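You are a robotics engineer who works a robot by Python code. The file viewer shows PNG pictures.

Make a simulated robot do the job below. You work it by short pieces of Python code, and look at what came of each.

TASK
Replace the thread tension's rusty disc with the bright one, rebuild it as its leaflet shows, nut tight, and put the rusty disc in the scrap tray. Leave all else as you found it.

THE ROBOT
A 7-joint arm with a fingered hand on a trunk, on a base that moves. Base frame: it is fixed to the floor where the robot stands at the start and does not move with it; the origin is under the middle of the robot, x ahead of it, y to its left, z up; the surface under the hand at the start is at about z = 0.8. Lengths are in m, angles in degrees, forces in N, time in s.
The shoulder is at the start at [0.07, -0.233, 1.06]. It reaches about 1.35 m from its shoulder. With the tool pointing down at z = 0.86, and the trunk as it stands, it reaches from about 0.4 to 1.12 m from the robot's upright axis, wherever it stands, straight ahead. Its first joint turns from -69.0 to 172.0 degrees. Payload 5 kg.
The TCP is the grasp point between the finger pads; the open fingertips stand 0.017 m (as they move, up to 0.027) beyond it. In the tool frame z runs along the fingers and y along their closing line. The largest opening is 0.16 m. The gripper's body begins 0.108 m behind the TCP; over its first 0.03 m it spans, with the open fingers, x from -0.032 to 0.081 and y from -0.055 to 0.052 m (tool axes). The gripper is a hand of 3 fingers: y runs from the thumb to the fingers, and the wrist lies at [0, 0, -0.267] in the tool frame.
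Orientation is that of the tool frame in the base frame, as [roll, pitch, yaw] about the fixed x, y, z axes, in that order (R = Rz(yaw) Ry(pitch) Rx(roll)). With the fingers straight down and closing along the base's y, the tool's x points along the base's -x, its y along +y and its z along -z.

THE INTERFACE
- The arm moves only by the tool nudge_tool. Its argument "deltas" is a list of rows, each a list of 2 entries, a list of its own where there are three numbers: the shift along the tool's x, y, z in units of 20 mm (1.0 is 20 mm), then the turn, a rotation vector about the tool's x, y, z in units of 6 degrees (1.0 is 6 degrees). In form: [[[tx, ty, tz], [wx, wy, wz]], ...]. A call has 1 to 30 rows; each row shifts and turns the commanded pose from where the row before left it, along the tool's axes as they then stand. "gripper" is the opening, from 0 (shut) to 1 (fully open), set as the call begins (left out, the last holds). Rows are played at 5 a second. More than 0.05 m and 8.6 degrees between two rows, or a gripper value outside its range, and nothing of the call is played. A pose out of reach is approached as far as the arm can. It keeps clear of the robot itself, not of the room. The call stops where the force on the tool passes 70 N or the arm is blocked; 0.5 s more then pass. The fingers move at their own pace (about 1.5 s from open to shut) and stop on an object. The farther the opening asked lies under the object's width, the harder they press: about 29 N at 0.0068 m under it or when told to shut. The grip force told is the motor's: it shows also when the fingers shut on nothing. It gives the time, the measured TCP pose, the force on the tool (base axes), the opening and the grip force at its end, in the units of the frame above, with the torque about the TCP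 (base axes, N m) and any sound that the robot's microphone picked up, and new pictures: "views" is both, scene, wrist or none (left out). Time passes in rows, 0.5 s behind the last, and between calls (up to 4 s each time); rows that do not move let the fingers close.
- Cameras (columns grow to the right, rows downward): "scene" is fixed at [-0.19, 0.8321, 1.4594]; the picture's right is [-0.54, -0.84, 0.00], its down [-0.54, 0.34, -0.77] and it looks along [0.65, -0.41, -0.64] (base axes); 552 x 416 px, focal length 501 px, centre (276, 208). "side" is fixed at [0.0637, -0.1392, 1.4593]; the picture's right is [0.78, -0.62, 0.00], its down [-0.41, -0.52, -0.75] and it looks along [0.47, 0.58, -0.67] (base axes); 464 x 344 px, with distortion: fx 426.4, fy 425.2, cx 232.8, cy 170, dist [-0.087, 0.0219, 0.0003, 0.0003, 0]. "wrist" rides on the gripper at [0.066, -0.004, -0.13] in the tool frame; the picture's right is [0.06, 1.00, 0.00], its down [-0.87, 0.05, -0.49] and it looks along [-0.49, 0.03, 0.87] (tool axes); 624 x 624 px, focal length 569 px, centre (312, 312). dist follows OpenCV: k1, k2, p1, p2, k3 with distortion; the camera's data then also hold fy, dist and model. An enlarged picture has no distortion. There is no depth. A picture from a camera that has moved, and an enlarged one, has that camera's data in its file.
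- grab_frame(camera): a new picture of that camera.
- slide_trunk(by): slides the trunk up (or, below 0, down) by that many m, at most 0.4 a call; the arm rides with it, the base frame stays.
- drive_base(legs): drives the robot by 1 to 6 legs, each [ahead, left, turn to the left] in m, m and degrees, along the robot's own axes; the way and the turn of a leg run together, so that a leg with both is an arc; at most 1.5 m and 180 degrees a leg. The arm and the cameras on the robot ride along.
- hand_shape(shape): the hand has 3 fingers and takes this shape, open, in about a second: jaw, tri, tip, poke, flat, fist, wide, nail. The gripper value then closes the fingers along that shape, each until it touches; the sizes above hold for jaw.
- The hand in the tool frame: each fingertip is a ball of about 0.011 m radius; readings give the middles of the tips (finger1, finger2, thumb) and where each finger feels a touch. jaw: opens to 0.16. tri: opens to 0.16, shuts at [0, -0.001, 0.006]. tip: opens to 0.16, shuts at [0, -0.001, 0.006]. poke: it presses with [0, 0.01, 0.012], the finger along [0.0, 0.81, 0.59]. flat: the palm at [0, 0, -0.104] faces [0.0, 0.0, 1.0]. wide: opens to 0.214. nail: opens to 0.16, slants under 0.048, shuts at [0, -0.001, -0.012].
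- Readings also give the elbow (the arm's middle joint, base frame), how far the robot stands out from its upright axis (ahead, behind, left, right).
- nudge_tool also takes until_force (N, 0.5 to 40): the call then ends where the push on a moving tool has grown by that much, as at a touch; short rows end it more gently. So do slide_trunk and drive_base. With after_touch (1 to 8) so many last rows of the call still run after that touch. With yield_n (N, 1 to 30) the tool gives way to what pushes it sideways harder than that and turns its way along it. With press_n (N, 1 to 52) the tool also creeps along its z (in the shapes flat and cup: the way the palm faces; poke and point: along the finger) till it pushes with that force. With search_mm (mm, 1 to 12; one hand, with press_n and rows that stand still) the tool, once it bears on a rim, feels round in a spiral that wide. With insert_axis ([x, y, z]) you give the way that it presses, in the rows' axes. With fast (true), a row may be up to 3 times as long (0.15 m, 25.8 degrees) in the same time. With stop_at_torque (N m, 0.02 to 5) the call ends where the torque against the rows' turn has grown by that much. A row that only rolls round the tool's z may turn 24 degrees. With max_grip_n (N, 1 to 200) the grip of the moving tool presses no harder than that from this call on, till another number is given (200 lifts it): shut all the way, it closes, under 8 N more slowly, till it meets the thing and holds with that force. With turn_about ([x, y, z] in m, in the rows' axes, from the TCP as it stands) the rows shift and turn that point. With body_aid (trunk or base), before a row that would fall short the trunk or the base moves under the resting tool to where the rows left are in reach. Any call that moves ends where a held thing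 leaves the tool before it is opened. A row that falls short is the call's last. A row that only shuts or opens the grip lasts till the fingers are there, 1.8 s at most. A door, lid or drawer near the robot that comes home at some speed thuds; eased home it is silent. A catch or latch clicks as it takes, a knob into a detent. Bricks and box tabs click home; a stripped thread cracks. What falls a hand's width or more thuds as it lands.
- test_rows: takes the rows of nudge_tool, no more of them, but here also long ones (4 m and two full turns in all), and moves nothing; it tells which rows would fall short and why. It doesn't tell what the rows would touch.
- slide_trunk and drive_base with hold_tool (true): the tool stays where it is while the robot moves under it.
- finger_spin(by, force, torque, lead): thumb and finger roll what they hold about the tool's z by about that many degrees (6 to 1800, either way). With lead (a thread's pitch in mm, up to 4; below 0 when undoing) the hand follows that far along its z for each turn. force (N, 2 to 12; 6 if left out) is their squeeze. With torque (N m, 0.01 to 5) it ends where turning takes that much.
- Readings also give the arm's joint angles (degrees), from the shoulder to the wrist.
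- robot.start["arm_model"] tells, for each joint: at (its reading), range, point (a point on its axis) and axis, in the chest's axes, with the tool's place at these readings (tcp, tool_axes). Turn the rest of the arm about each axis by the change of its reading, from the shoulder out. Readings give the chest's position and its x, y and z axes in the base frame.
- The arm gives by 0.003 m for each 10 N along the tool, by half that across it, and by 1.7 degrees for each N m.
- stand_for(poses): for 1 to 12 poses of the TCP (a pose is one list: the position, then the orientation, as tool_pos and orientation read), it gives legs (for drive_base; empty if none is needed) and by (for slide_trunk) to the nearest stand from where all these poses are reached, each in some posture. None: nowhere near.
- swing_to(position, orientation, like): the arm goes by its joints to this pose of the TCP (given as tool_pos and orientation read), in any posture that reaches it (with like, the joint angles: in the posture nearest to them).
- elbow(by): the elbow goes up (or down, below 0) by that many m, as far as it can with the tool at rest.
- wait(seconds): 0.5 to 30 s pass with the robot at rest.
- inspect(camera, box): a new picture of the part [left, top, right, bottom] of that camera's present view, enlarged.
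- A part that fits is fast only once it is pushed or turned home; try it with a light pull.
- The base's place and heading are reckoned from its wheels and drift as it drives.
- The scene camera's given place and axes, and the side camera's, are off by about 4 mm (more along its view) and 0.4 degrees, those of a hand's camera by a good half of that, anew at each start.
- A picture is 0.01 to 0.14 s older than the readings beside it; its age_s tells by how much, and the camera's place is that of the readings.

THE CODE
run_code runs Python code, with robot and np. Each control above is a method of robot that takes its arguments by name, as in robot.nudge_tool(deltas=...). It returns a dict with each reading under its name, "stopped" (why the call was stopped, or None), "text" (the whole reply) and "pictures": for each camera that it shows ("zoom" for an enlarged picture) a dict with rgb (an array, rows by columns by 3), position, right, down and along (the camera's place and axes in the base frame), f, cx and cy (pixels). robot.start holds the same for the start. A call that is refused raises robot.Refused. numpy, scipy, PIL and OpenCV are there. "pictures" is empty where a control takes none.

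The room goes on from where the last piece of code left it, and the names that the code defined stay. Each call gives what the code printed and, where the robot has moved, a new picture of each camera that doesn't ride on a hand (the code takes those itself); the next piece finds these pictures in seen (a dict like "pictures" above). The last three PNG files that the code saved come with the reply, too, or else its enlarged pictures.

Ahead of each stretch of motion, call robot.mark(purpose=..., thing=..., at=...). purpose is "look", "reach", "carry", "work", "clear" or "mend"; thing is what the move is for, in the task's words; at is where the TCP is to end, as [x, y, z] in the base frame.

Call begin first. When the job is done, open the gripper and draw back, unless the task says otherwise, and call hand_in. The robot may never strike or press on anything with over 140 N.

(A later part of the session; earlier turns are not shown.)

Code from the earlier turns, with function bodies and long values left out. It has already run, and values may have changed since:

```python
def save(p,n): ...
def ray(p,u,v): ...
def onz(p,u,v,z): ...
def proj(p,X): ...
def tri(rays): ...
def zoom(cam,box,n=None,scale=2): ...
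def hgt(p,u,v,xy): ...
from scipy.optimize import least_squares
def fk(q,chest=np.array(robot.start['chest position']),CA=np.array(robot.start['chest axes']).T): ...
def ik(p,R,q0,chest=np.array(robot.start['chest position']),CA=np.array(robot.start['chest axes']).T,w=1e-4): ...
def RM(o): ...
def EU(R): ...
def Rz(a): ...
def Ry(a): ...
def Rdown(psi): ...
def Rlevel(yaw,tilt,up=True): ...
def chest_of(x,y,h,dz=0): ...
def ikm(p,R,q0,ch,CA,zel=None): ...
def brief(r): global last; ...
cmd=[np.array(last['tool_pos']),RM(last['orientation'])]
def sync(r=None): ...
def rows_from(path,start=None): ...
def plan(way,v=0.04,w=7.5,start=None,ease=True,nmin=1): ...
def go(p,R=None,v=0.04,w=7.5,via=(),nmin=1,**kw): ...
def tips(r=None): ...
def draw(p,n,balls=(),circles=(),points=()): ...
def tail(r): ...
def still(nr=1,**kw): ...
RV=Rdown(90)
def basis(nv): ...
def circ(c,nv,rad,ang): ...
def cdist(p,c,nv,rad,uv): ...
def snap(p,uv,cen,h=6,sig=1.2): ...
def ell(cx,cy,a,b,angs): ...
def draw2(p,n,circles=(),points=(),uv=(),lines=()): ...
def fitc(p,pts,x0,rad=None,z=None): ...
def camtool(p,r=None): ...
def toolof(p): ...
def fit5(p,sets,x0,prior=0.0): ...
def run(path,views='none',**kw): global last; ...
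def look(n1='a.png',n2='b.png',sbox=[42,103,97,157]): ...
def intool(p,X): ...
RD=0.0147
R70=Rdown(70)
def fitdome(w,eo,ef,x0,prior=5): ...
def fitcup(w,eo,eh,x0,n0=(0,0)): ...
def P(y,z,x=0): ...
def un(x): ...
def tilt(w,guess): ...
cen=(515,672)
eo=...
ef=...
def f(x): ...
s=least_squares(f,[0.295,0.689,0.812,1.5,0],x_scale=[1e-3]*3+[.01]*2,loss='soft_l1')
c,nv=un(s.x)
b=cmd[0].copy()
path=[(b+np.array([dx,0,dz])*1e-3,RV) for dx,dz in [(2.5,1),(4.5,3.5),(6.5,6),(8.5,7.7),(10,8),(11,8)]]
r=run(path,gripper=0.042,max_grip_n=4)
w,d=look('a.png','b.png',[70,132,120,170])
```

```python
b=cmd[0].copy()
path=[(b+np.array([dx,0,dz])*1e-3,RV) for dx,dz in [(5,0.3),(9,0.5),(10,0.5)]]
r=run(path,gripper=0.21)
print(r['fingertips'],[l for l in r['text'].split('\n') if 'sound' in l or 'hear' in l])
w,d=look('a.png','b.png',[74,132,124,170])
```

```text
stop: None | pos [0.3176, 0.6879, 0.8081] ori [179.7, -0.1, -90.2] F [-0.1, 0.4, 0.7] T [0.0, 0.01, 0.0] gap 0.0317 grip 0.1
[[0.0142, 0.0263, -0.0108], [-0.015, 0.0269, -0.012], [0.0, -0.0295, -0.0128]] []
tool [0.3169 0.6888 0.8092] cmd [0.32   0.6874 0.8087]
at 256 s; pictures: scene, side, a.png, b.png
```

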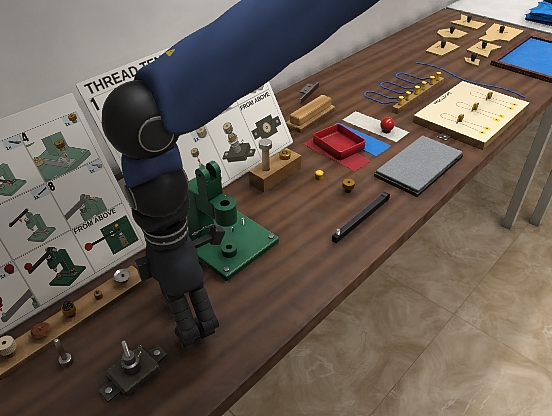

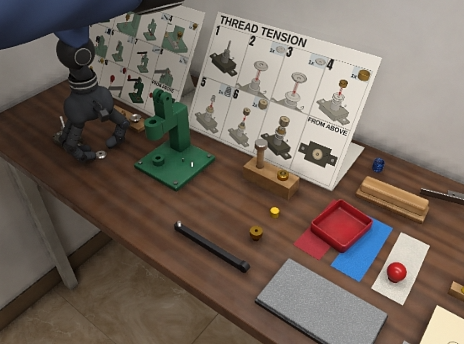

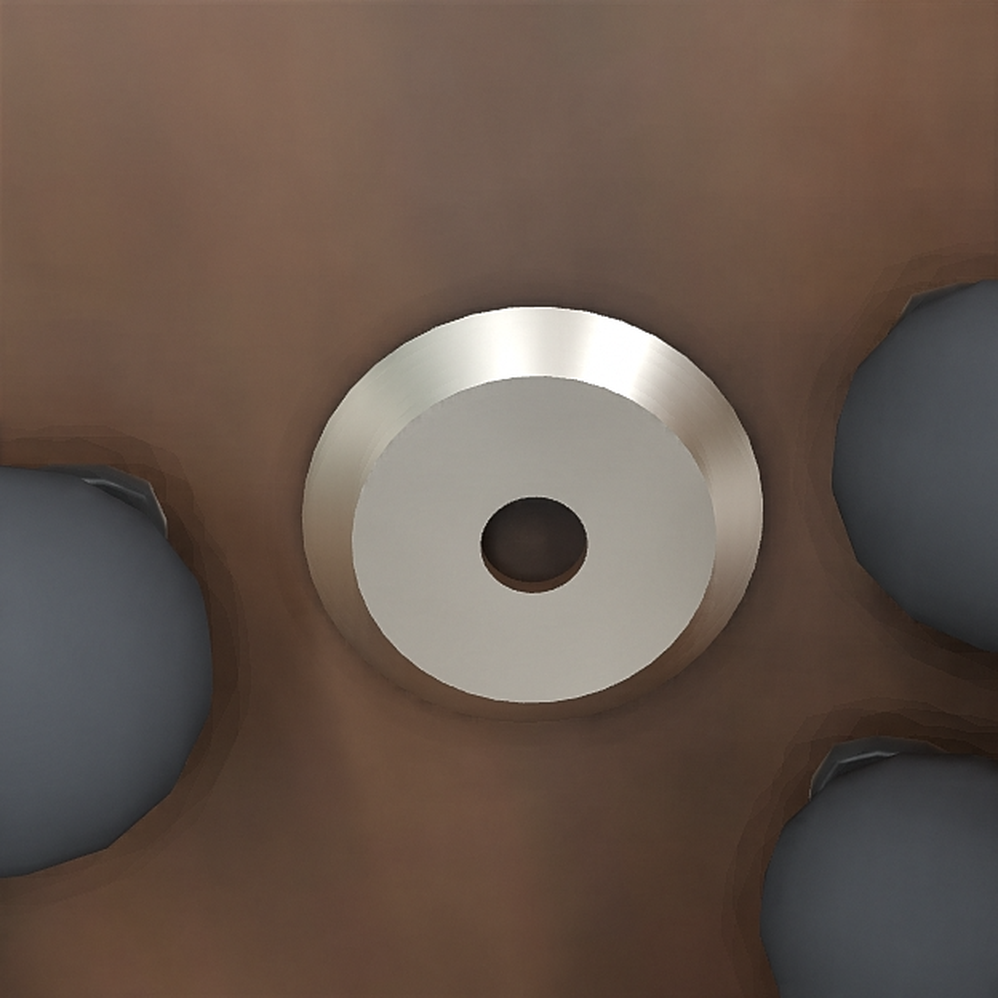

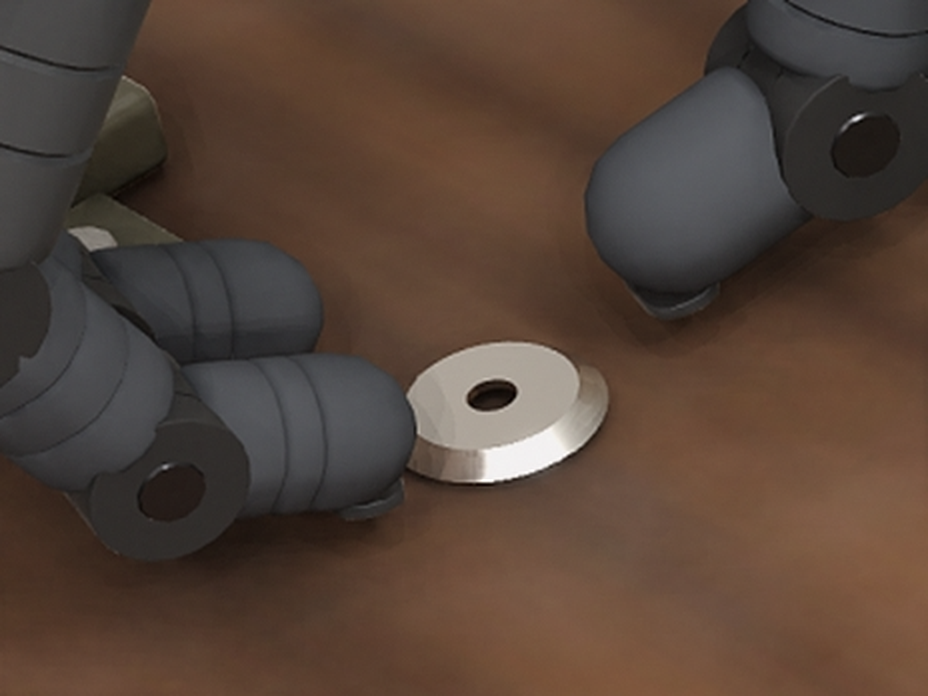

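```python
eo=snap(w,ell(533,514,230,207,[150,170,190,210,230,250,270,290,310,330,350,10,30]),(533,514),h=8)
ef=snap(w,ell(534,539,181,163,range(0,360,24)),(534,539),h=7)
c,nv,e=fitdome(w,eo,ef,[0.314,0.686,0.802],prior=50)
print(c.round(4),nv.round(3),e,intool(w,c).round(4))
draw2(w,'a.png',circles=[(c,nv,RD),(c+0.0029*nv,nv,0.01143)],uv=np.r_[eo,ef]);
tl=intool(w,c)
```

```text
[0.312  0.6879 0.8028] [-0.003  0.006  1.   ] 0.2729822161417676 [0.001  0.0048 0.0065]
at 256 s; pictures: a.png
```

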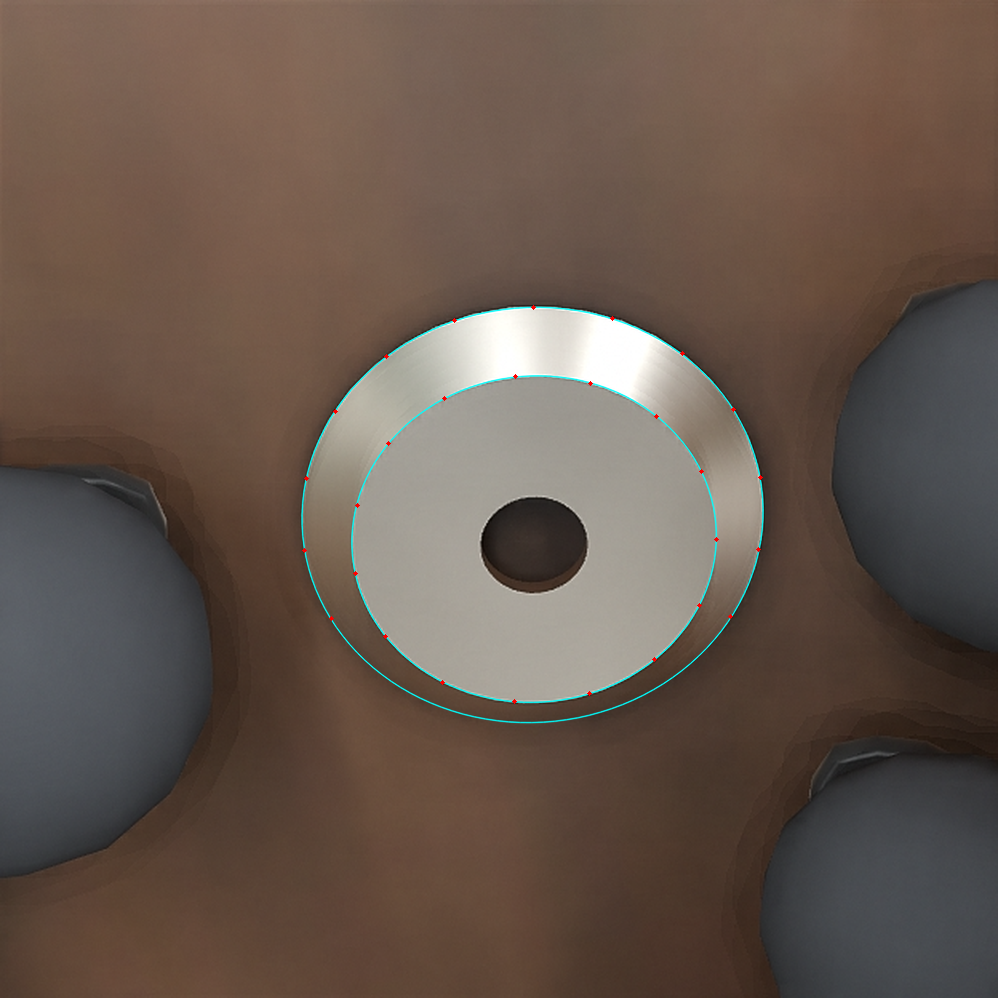

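```python
tgt=cmd[0]+RV@np.array([tl[0]+0.0007,tl[1]-0.0040,0]);tgt[2]=0.8002
robot.mark(purpose="reach",thing="bright disc",at=[round(float(v),4) for v in tgt])
go(tgt,RV,v=0.004)
keep=cmd[0].copy()
r=still(4,press_n=3)
print(r['text'][:400])
r=still(6,gripper=0,max_grip_n=5,press_n=3)
print(r['text'][:500]); print(keep,cmd[0])
w,d=look('a.png','b.png',[74,132,124,170])
```

```text
stop: None | pos [0.3173, 0.6867, 0.8016] ori [179.7, -0.1, -90.2] F [-0.5, -1.0, 0.3] T [-0.02, -0.01, -0.01] gap 0.0318 grip 0.0
stop: None | pos [0.3159, 0.6866, 0.7993] ori [179.7, 0.0, -90.2] F [-0.4, -0.8, 3.2] T [-0.02, 0.06, 0.0] gap 0.0335 grip 0.1
    mean force: [-0.61, -0.18, 2.22]
    fingertips: [[0.0152, 0.0273, -0.0119], [-0.015, 0.0269, -0.012], [0.0, -0.0295, -0.0128]]
    touch: [[0.0155, 0.0209, -0.0017], [-0.0157, 0.0206, -0.0006], [0.0001, -0.0289, -0.0014]]
    joint angles: [89.3, 19.7, -114.0, 95.4, -66.0, -2.8, 1.5]
clock: 258.1
tool_pos: [0.3159, 0.6866, 0.7993]
orientation: [179.7, 0.0, -90.2]
ft_force: [-0.4, -0.8, 3.2]
mean force: [-0.61, -0.18, 2.22]
wrist_torque: [-0.02, 0.06, 0.0]
finger_gap: 0.0335
gripper_force: 0.1
shape: nail
fingertips: [[0.0152, 0.0273, -0.0119], [-0.015, 0.0269, -0.012], [0.0, -0.0295, -0.0128]]
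touch: [[0.0155, 0.0209, -0.0017], [-0.0157, 0.0206, -0.0006], [0.0001, -0.0289, -0.
stop: None | pos [0.3158, 0.6869, 0.7997] ori [179.7, 0.1, -90.3] F [0.0, 0.0, 3.4] T [0.02, 0.01, 0.03] gap 0.0101 grip 4.9
    mean force: [-0.4, -0.06, 3.27]
    fingertips: [[0.0153, 0.0152, -0.0109], [-0.0154, 0.0126, -0.0106], [0.0, -0.0212, -0.0132]]
    touch: [-, [-0.0117, 0.0111, -0.0024], [-0.0001, -0.0142, -0.003]]
    joint angles: [89.3, 19.8, -114.0, 95.5, -66.0, -2.8, 1.4]
clock: 259.8
tool_pos: [0.3158, 0.6869, 0.7997]
orientation: [179.7, 0.1, -90.3]
ft_force: [0.0, 0.0, 3.4]
mean force: [-0.4, -0.06, 3.27]
wrist_torque: [0.02, 0.01, 0.03]
finger_gap: 0.0101
gripper_force: 4.9
shape: nail
fingertips: [[0.0153, 0.0152, -0.0109], [-0.0154, 0.0126, -0.0106], [0.0, -0.0212, -0.0132]]
touch: [-, [-0.0117, 0.0111, -0.0024], [-0.0001, -0.0142, -0.003]]
joint angles: [89.3, 19.8, -114.0, 95.5, -66.0, -2.8, 1.4]
elbow: [0.2945, 0.3025, 1.3389]
joints allow a turn about t
[0.31918653 0.68569353 0.8002    ] [0.3158 0.6869 0.7997]
tool [0.3166 0.688  0.7985] cmd [0.3158 0.6869 0.7997]
at 260 s; pictures: scene, side, a.png, b.png
```

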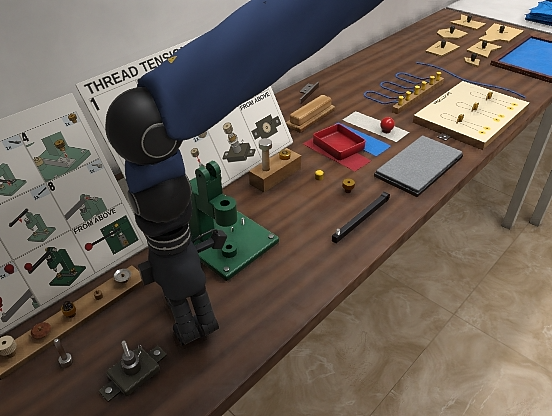

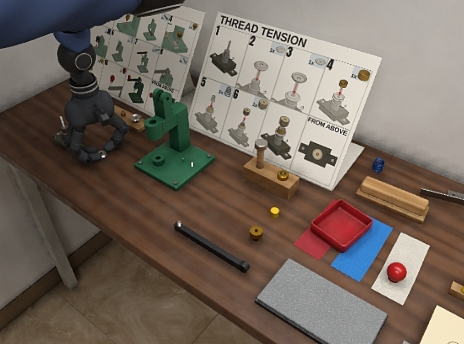

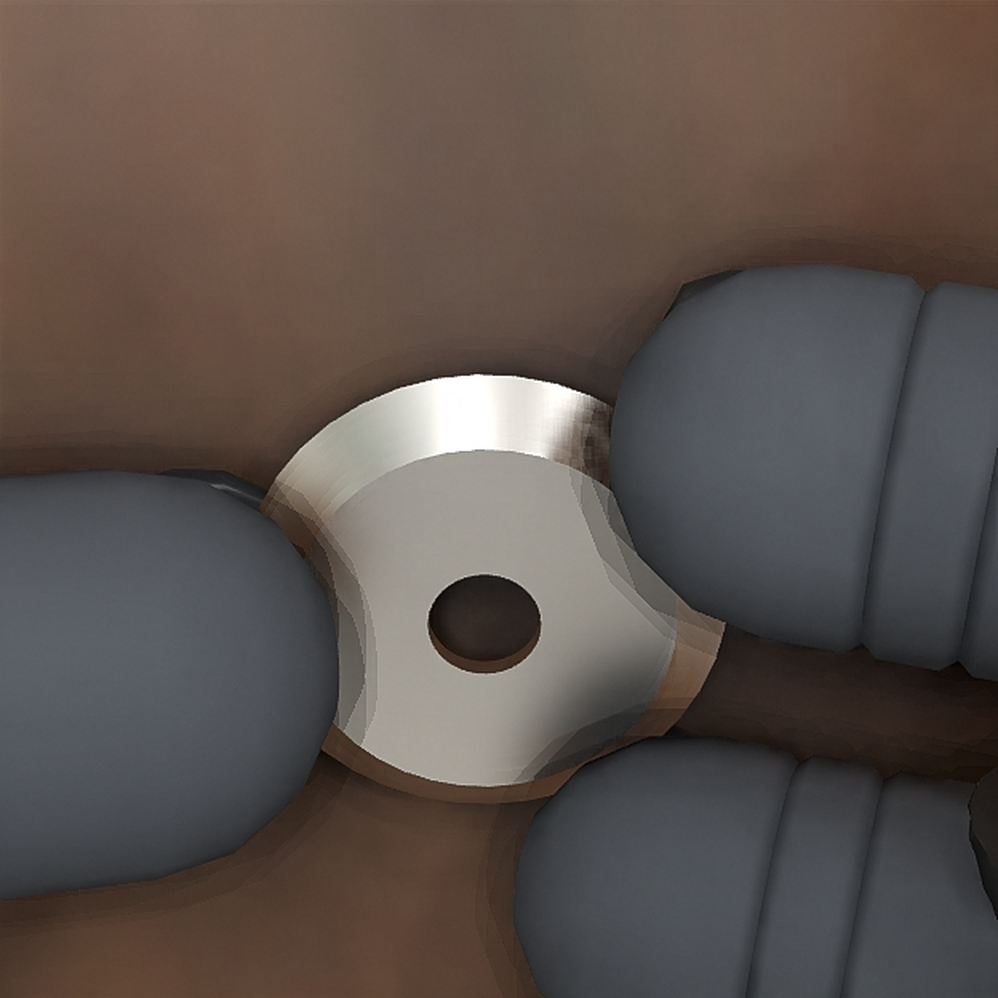

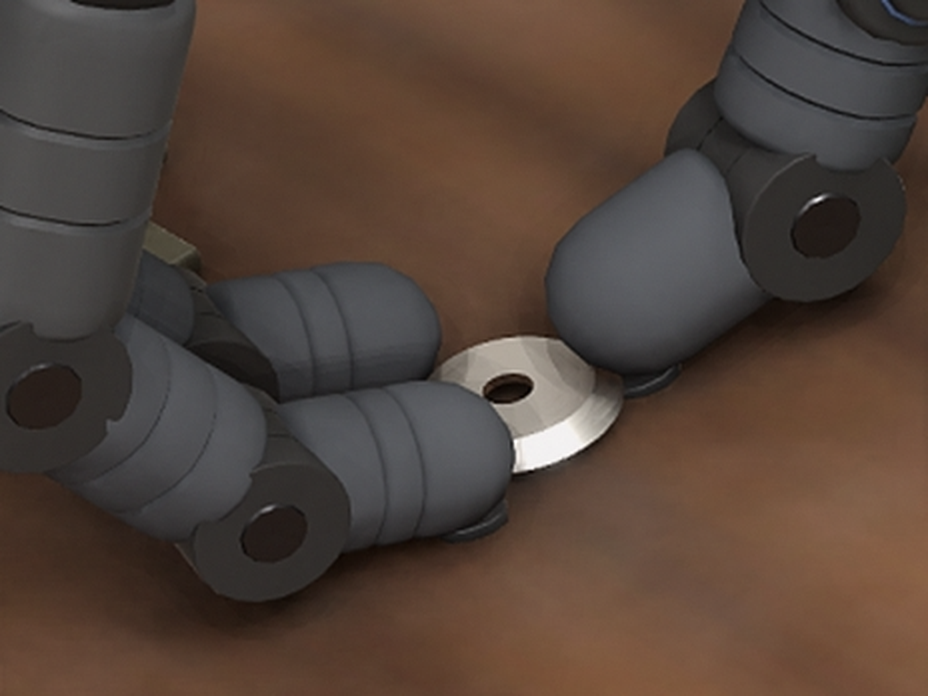

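```python
robot.mark(purpose="carry",thing="bright disc onto the stud",at=[0.274,0.789,0.843])
b=cmd[0].copy();cmd[1]=RV
r=run([(b+[0,0,z],RV) for z in (0.003,0.009,0.017,0.025)])
tail(r)
w,d=look('a.png','b.png',[74,122,124,160])
```

```text
stop: None | pos [0.3164, 0.6866, 0.8218] ori [179.7, 0.0, -90.3] F [-0.3, 0.1, -0.2] T [0.02, 0.01, -0.02] gap 0.0092 grip 5.3
    fingertips: [[0.015, 0.014, -0.012], [-0.015, 0.0122, -0.0109], [0.0002, -0.0201, -0.0124]]
    touch: [[0.0099, 0.0099, -0.0028], [-0.0089, 0.0089, -0.0026], [-0.0011, -0.0128, -0.0046]]
    joint angles: [90.7, 20.3, -113.0, 96.7, -67.4, -1.9, 2.2]
tool [0.3162 0.6875 0.8217] cmd [0.3158 0.6869 0.8247]
at 261 s; pictures: scene, side, a.png, b.png
```

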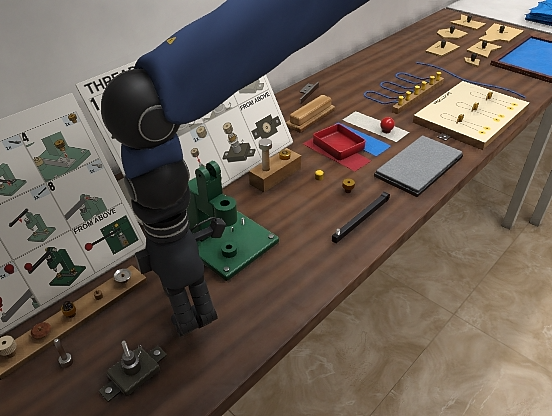

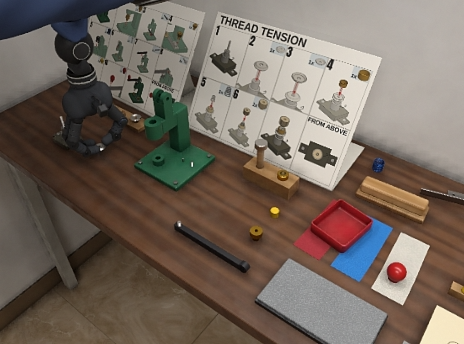

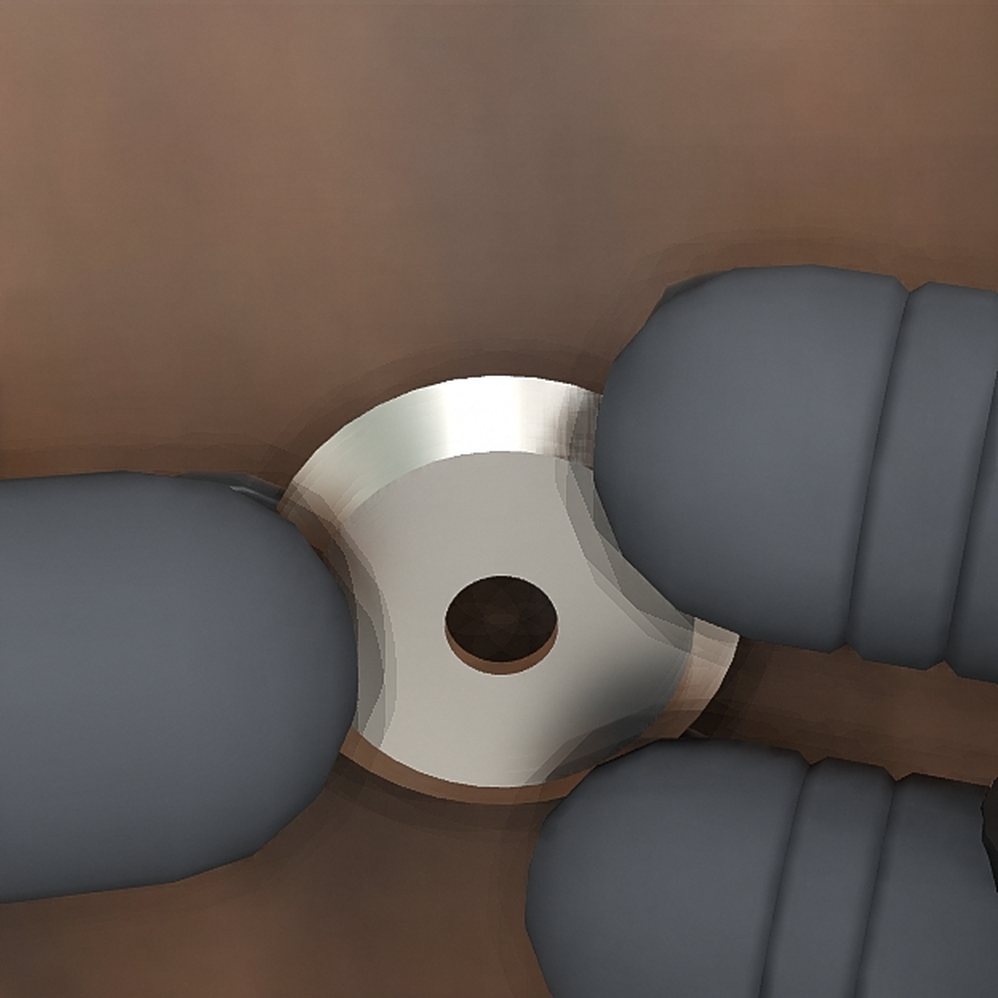

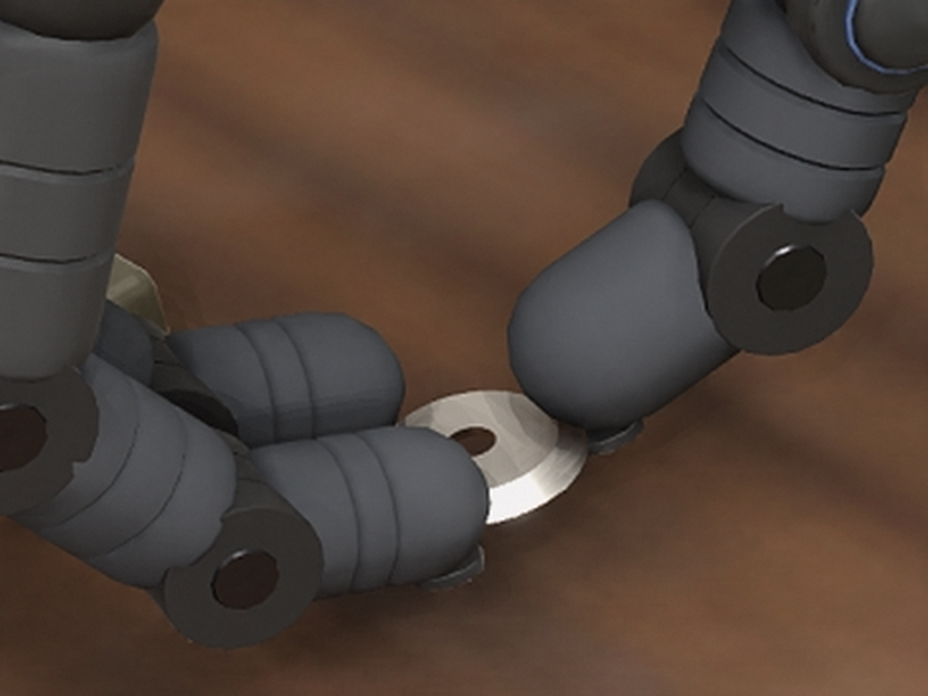

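```python
eo=snap(w,[(290,495),(320,452),(360,418),(410,392),(460,378),(510,376),(560,382),(590,390),(735,655),(722,690),(700,718),(370,768),(420,792),(480,804),(530,802)],(500,590),h=5)
ef=snap(w,[(370,495),(410,470),(460,454),(510,451),(550,457),(420,772),(470,786),(520,786)],(501,620),h=5)
eh=snap(w,ell(501,625,56,49,range(0,360,30)),(501,625),h=4)
c,nv,e=fit5(w,[(eo,RD,0),(ef,0.01143,0.0029),(eh,0.0033,0.0029)],[0.314,0.688,0.824],prior=5)
tp,tR=toolof(w);dl=intool(w,c);dn=tR.T@nv;print(dl.round(4),dn.round(3),e)
cmd[0]=np.array([keep[0],keep[1],0.8222])
tgt=np.array([0.2755,0.7892,0.886])-RV@np.array([dl[0]+0.0007,dl[1]-0.004,0]);print(tgt)
r=go(tgt,RV,v=0.025,via=[([0.308,0.708,0.872],RV),([0.286,0.760,0.897],RV)])
tail(r)
w=zoom('wrist',[200,110,440,350],'a.png',scale=1.6);d=zoom('side',[45,95,90,129],'b.png')
```

```text
[ 0.0007  0.0027 -0.0038] [-0.031 -0.003 -1.   ] 0.5033432874263795
[0.2741953  0.79060514 0.886     ]
stop: None | pos [0.2721, 0.7896, 0.8868] ori [179.8, -0.1, -90.0] F [0.2, 0.7, -0.4] T [0.03, 0.01, -0.01] gap 0.0092 grip 4.7
    fingertips: [[0.015, 0.014, -0.012], [-0.015, 0.0122, -0.0109], [0.0002, -0.0201, -0.0124]]
    touch: [[0.0104, 0.0089, -0.0035], [-0.0094, 0.0089, -0.0035], [-0.0013, -0.0132, -0.0037]]
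    joint angles: [96.6, 10.4, -111.7, 96.0, -69.1, 4.3, 11.0]
at 263 s; pictures: scene, side, a.png, b.png
```

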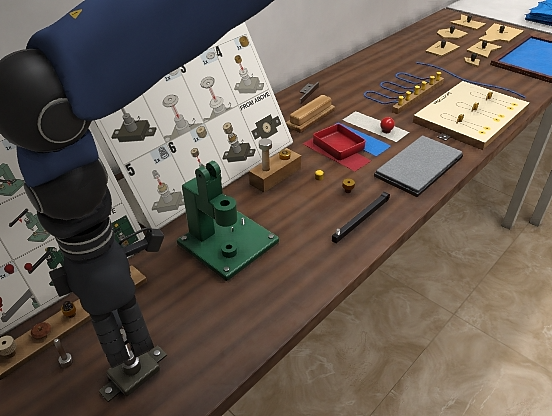

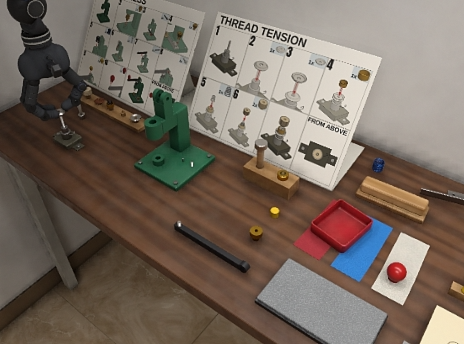

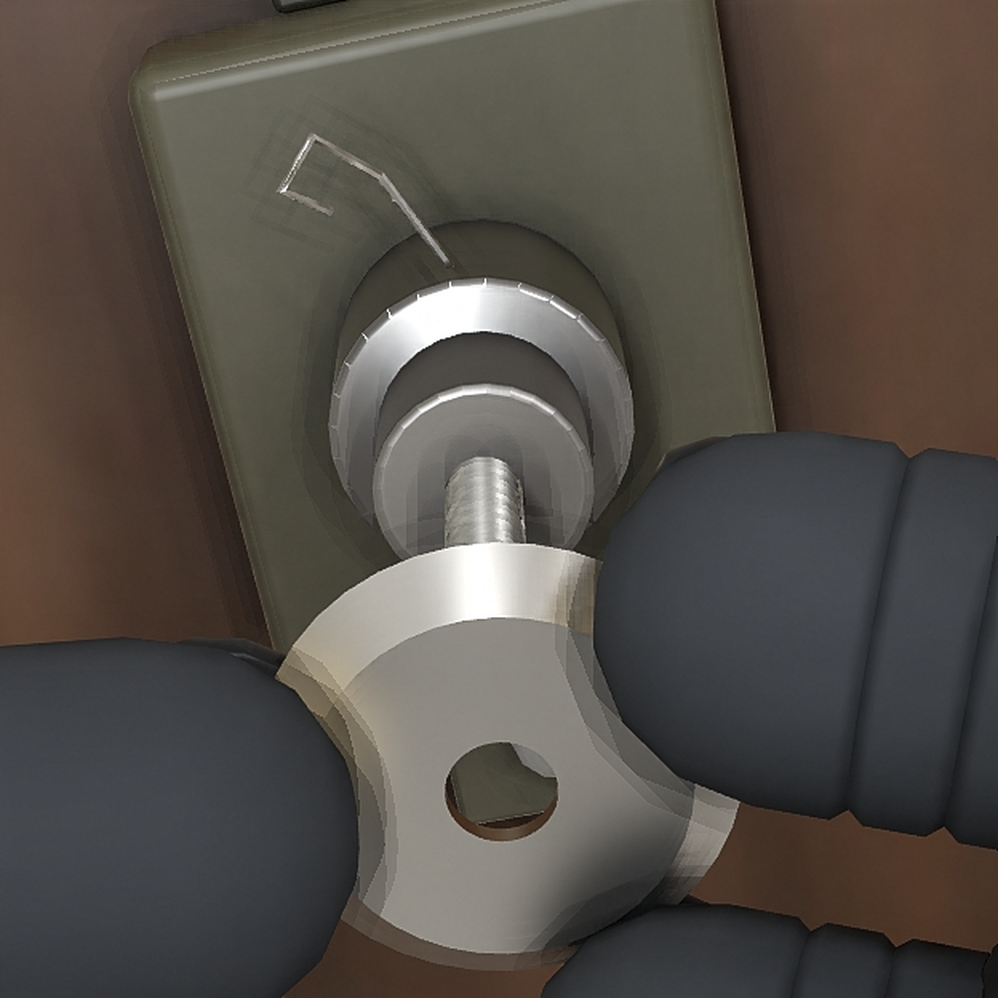

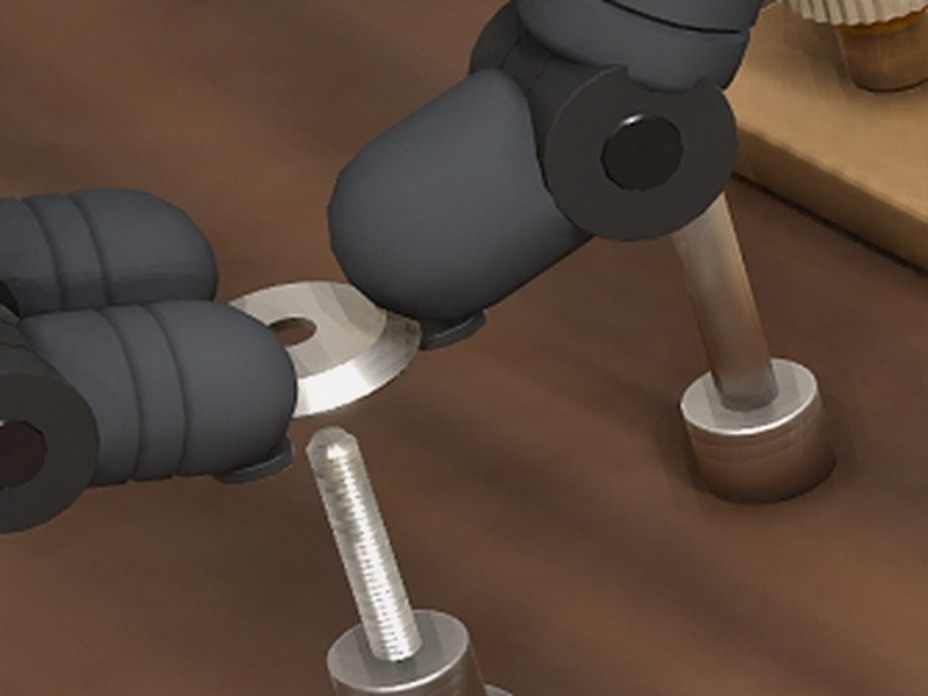

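```python
es=snap(w,[(398,546),(378,510),(374,475),(385,440),(410,408),(445,389),(485,383),(525,390),(560,410),(585,445),(594,485),(588,525)],(484,482),h=4)
c1,r1,e1=fitc(w,es,[0.27,0.79,0.847],z=0.8467);c2,r2,e2=fitc(w,es,[0.27,0.79,0.847],rad=0.009)
print(c1.round(4),round(r1,5),e1,intool(w,c1).round(4));print(c2.round(4),r2,e2,intool(w,c2).round(4))
sh=np.array([0,167.])
eo2=snap(w,eo+sh,(500,757),h=4);ef2=snap(w,ef+sh,(501,787),h=4);eh2=snap(w,eh+sh,(501,792),h=4)
c,nv,e=fit5(w,[(eo2,RD,0),(ef2,0.01143,0.0029),(eh2,0.0033,0.0029)],[0.27,0.79,0.89],prior=20)
print('disc',c.round(4),nv.round(3),e,intool(w,c).round(4),toolof(w)[0].round(4))
draw2(w,'a.png',circles=[(c2,[0,0,1],0.009),(c,nv,RD),(c+0.0029*nv,nv,0.0033)],lines=[[c2,c2+[0,0,0.031]]],uv=es);
# side camera: stud line against the hole
ht=np.array([293,330.]);tipuv=np.array([327,430.]);footuv=np.array([398,652.])
u=(tipuv-footuv)/np.linalg.norm(tipuv-footuv);print('side lateral px',np.cross(u,ht-footuv), 'px/mm',np.linalg.norm(proj(d,c2+np.array(d['right'])*0.001)-proj(d,c2)), 'vertical dir',(lambda v:v/np.linalg.norm(v))(proj(d,c2+[0,0,0.045])-proj(d,c2)),u)
```

```text
[0.2699 0.7895 0.8467] 0.00836 1.0867303092870693 [0.0017 0.0019 0.0397]
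[0.2694 0.7945 0.8338] 0.009 1.086730300297987 [-0.0032  0.0023  0.0526]
disc [0.2692 0.7904 0.8903] [0.004 0.032 0.999] 0.5163000610209172 [ 0.0007  0.0027 -0.0039] [0.2719 0.7912 0.8864]
side lateral px -1.922109594227848 px/mm 7.942180583847815 vertical dir [-0.31042042 -0.95059937] [-0.30462005 -0.95247395]
at 263 s; pictures: a.png
```

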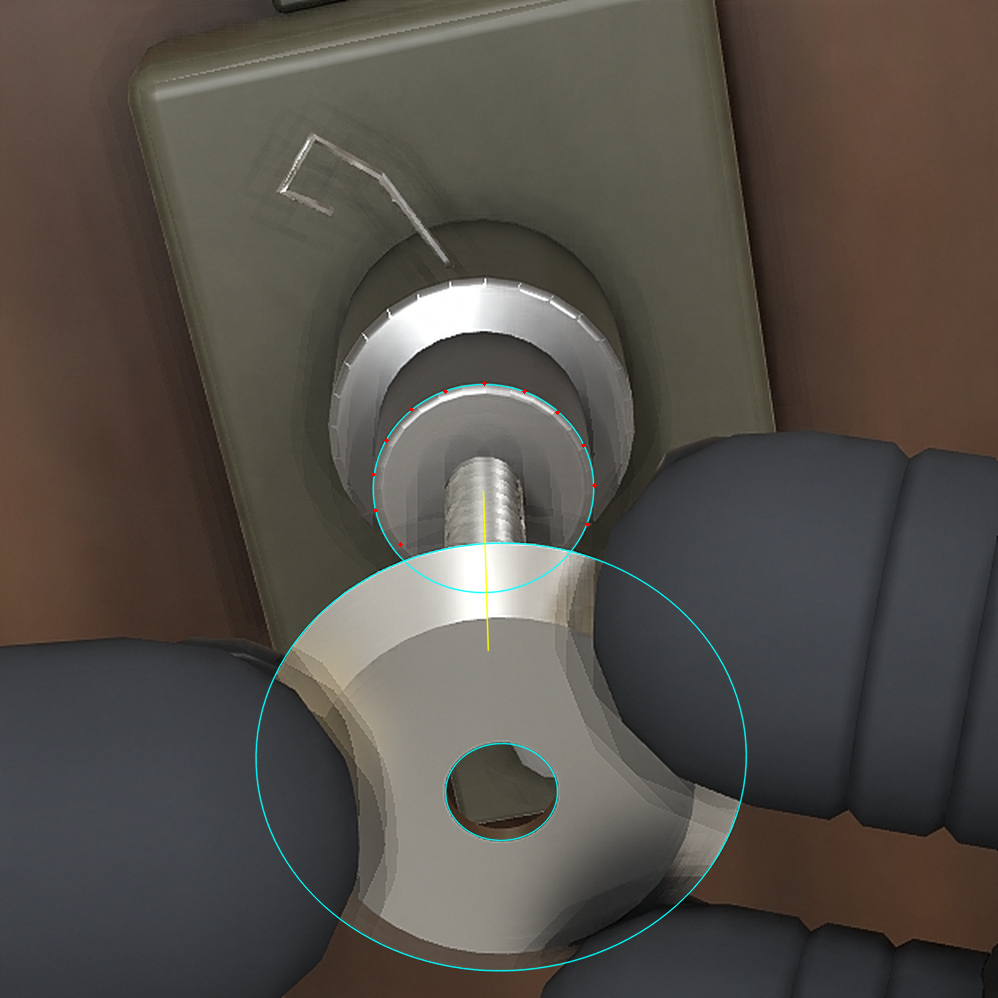

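```python
tgt=cmd[0]+RV@np.array([0.0008,-0.0005,0.0135])
r=go(tgt,RV,v=0.004)
w=zoom('wrist',[260,240,380,360],'a.png',scale=1.6);d=zoom('side',[45,100,90,134],'b.png');print(toolof(w)[0].round(4),cmd[0])
```

```text
stop: None | pos [0.2724, 0.7901, 0.874] ori [179.8, 0.0, -90.0] F [0.2, 0.2, -0.3] T [0.02, 0.01, 0.0] gap 0.0092 grip 5.1
[0.2725 0.7909 0.8735] [0.2746953  0.78980514 0.8725    ]
at 264 s; pictures: scene, side, a.png, b.png
```

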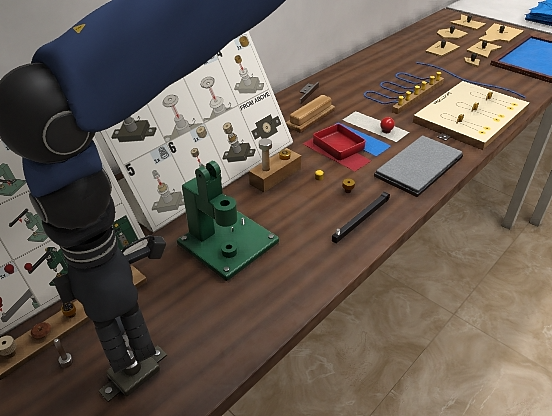

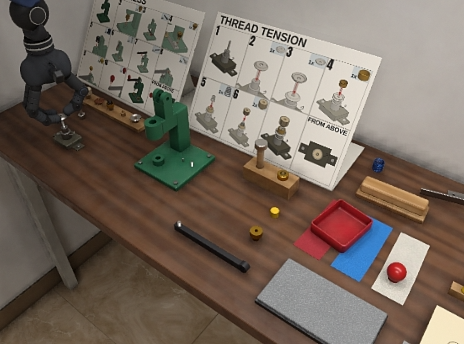

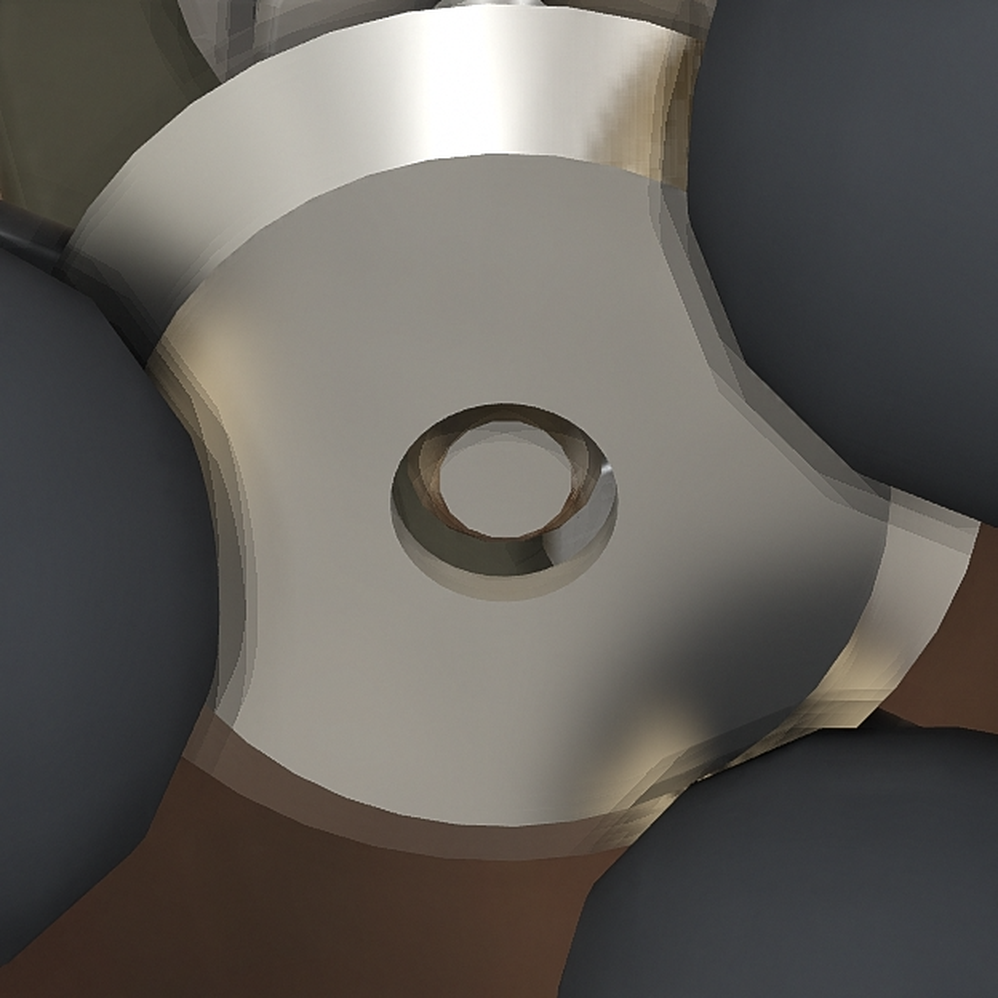

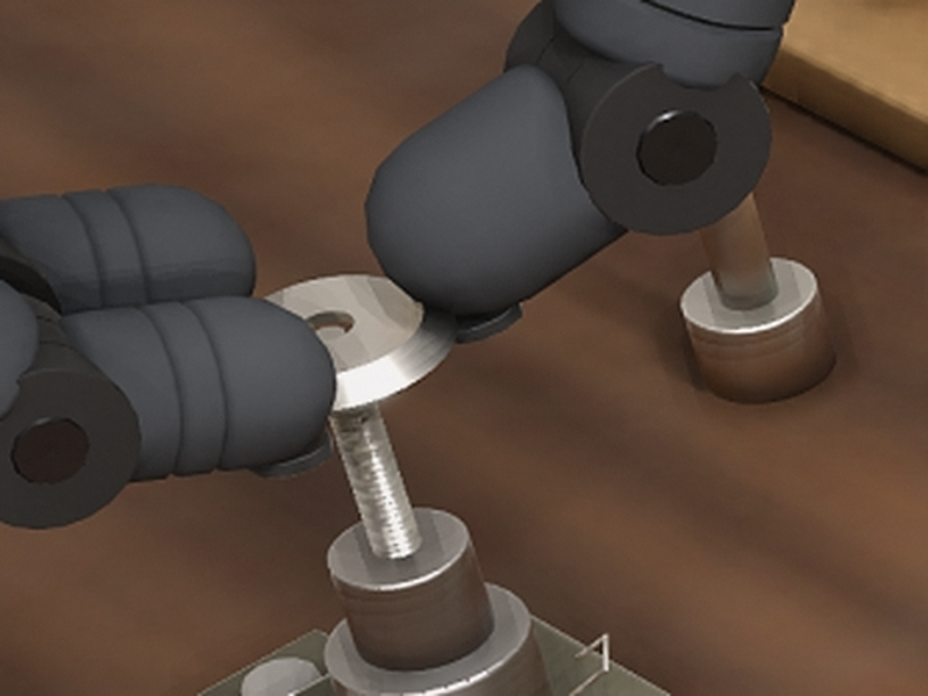

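```python
stud_xy=cmd[0][:2]+(RV@dl)[:2]   # stud axis as cmd + wrist-tool offset
print(stud_xy)
tgt=cmd[0].copy();tgt[2]=0.8415
r=go(tgt,RV,v=0.004,until_force=3)
tail(r)
w=zoom('wrist',[200,150,440,390],'a.png',scale=1.6);d=zoom('side',[45,105,90,139],'b.png');print(toolof(w)[0].round(4),cmd[0])
```

```text
[0.272  0.7891]
stop: None | pos [0.2725, 0.7908, 0.8412] ori [179.8, 0.0, -90.0] F [0.2, -1.2, 0.4] T [-0.02, 0.02, -0.03] gap 0.0092 grip 4.8
    fingertips: [[0.015, 0.014, -0.012], [-0.015, 0.0122, -0.0109], [0.0002, -0.0201, -0.0124]]
    touch: [[0.0107, 0.0087, -0.003], [-0.0084, 0.0083, -0.0029], [0.0007, -0.0126, -0.0043]]
    joint angles: [93.4, 9.9, -113.1, 93.9, -67.3, 1.8, 9.6]
[0.2726 0.7912 0.8423] [0.2746953  0.78980514 0.8415    ]
at 267 s; pictures: scene, side, a.png, b.png
```

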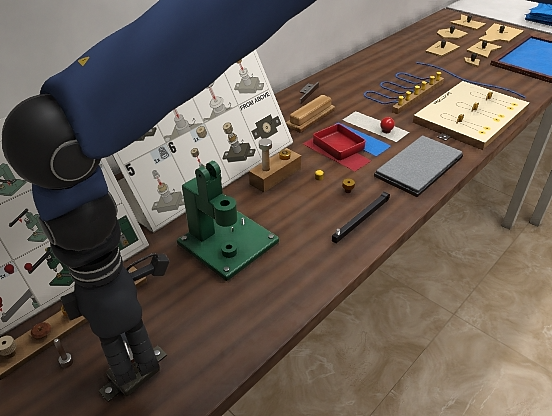

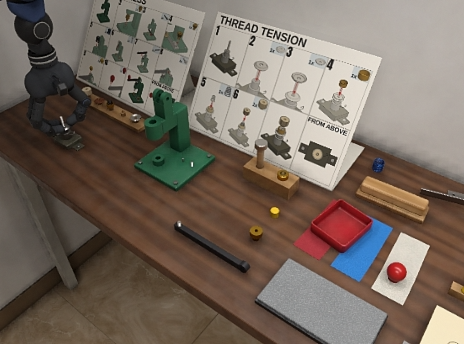

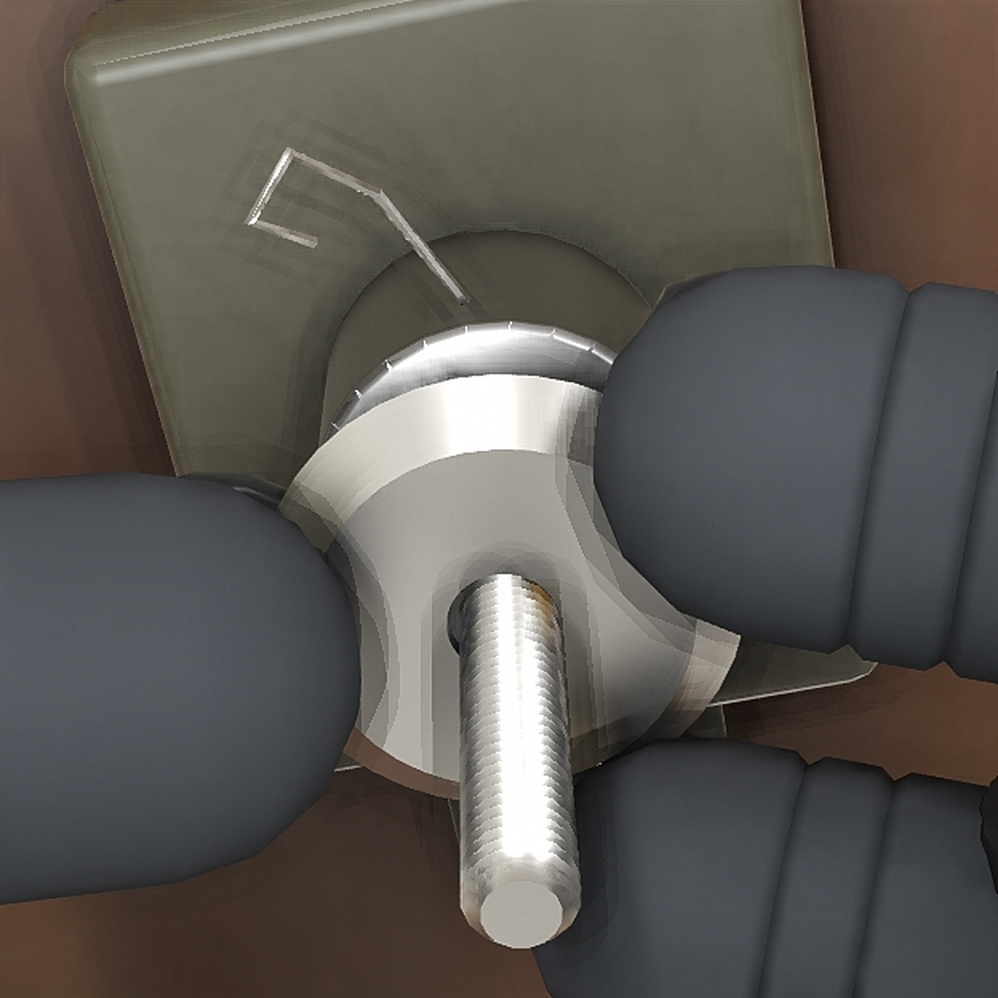

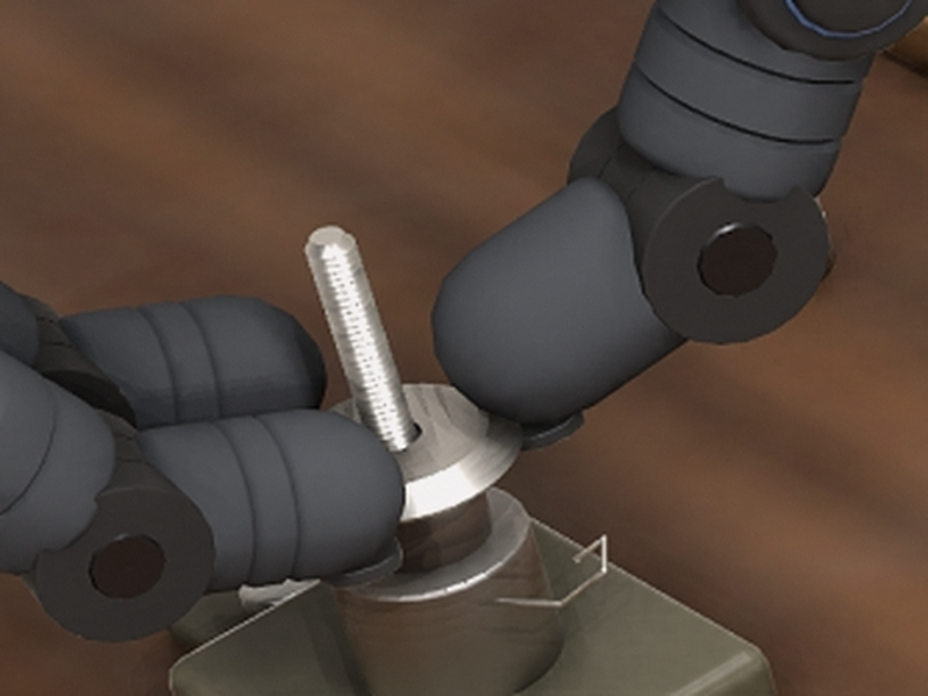

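```python
robot.mark(purpose="clear",thing="bright disc",at=[0.2747,0.7898,0.895])
b=cmd[0].copy()
r=still(1,gripper=0.19)
w0=zoom('wrist',[200,150,440,390],'c.png',scale=1.3)
robot.mark(purpose="reach",thing="upper disc",at=[0.4477,0.7414,0.8215])
r=go([0.4477,0.7414,0.840],R70,v=0.035,via=[(b+[0,0,0.035],RV),([0.30,0.783,0.897],Rdown(87)),([0.425,0.747,0.880],Rdown(72))])
w=zoom('wrist',[200,110,440,350],'a.png',scale=1.6);d=zoom('side',[45,105,90,139],'b.png');print(toolof(w)[0].round(4),cmd[0])
```

```text
stop: None | pos [0.2727, 0.7909, 0.8409] ori [179.8, 0.0, -90.0] F [-0.2, -0.3, 0.2] T [0.0, 0.01, 0.01] gap 0.0289 grip 0.0
    mean force: [-0.13, -0.11, 0.27]
    fingertips: [[0.0155, 0.0255, -0.0112], [-0.0146, 0.0265, -0.011], [-0.0001, -0.0283, -0.0131]]
    joint angles: [93.4, 9.8, -113.1, 93.9, -67.3, 1.8, 9.6]
stop: None | pos [0.4445, 0.741, 0.8408] ori [179.9, 0.0, -110.1] F [0.2, -0.2, 0.6] T [0.02, -0.01, -0.02] gap 0.0289 grip 0.1
[0.4446 0.742  0.8402] [0.4477 0.7414 0.84  ]
at 270 s; pictures: scene, side, c.png, a.png, b.png
```

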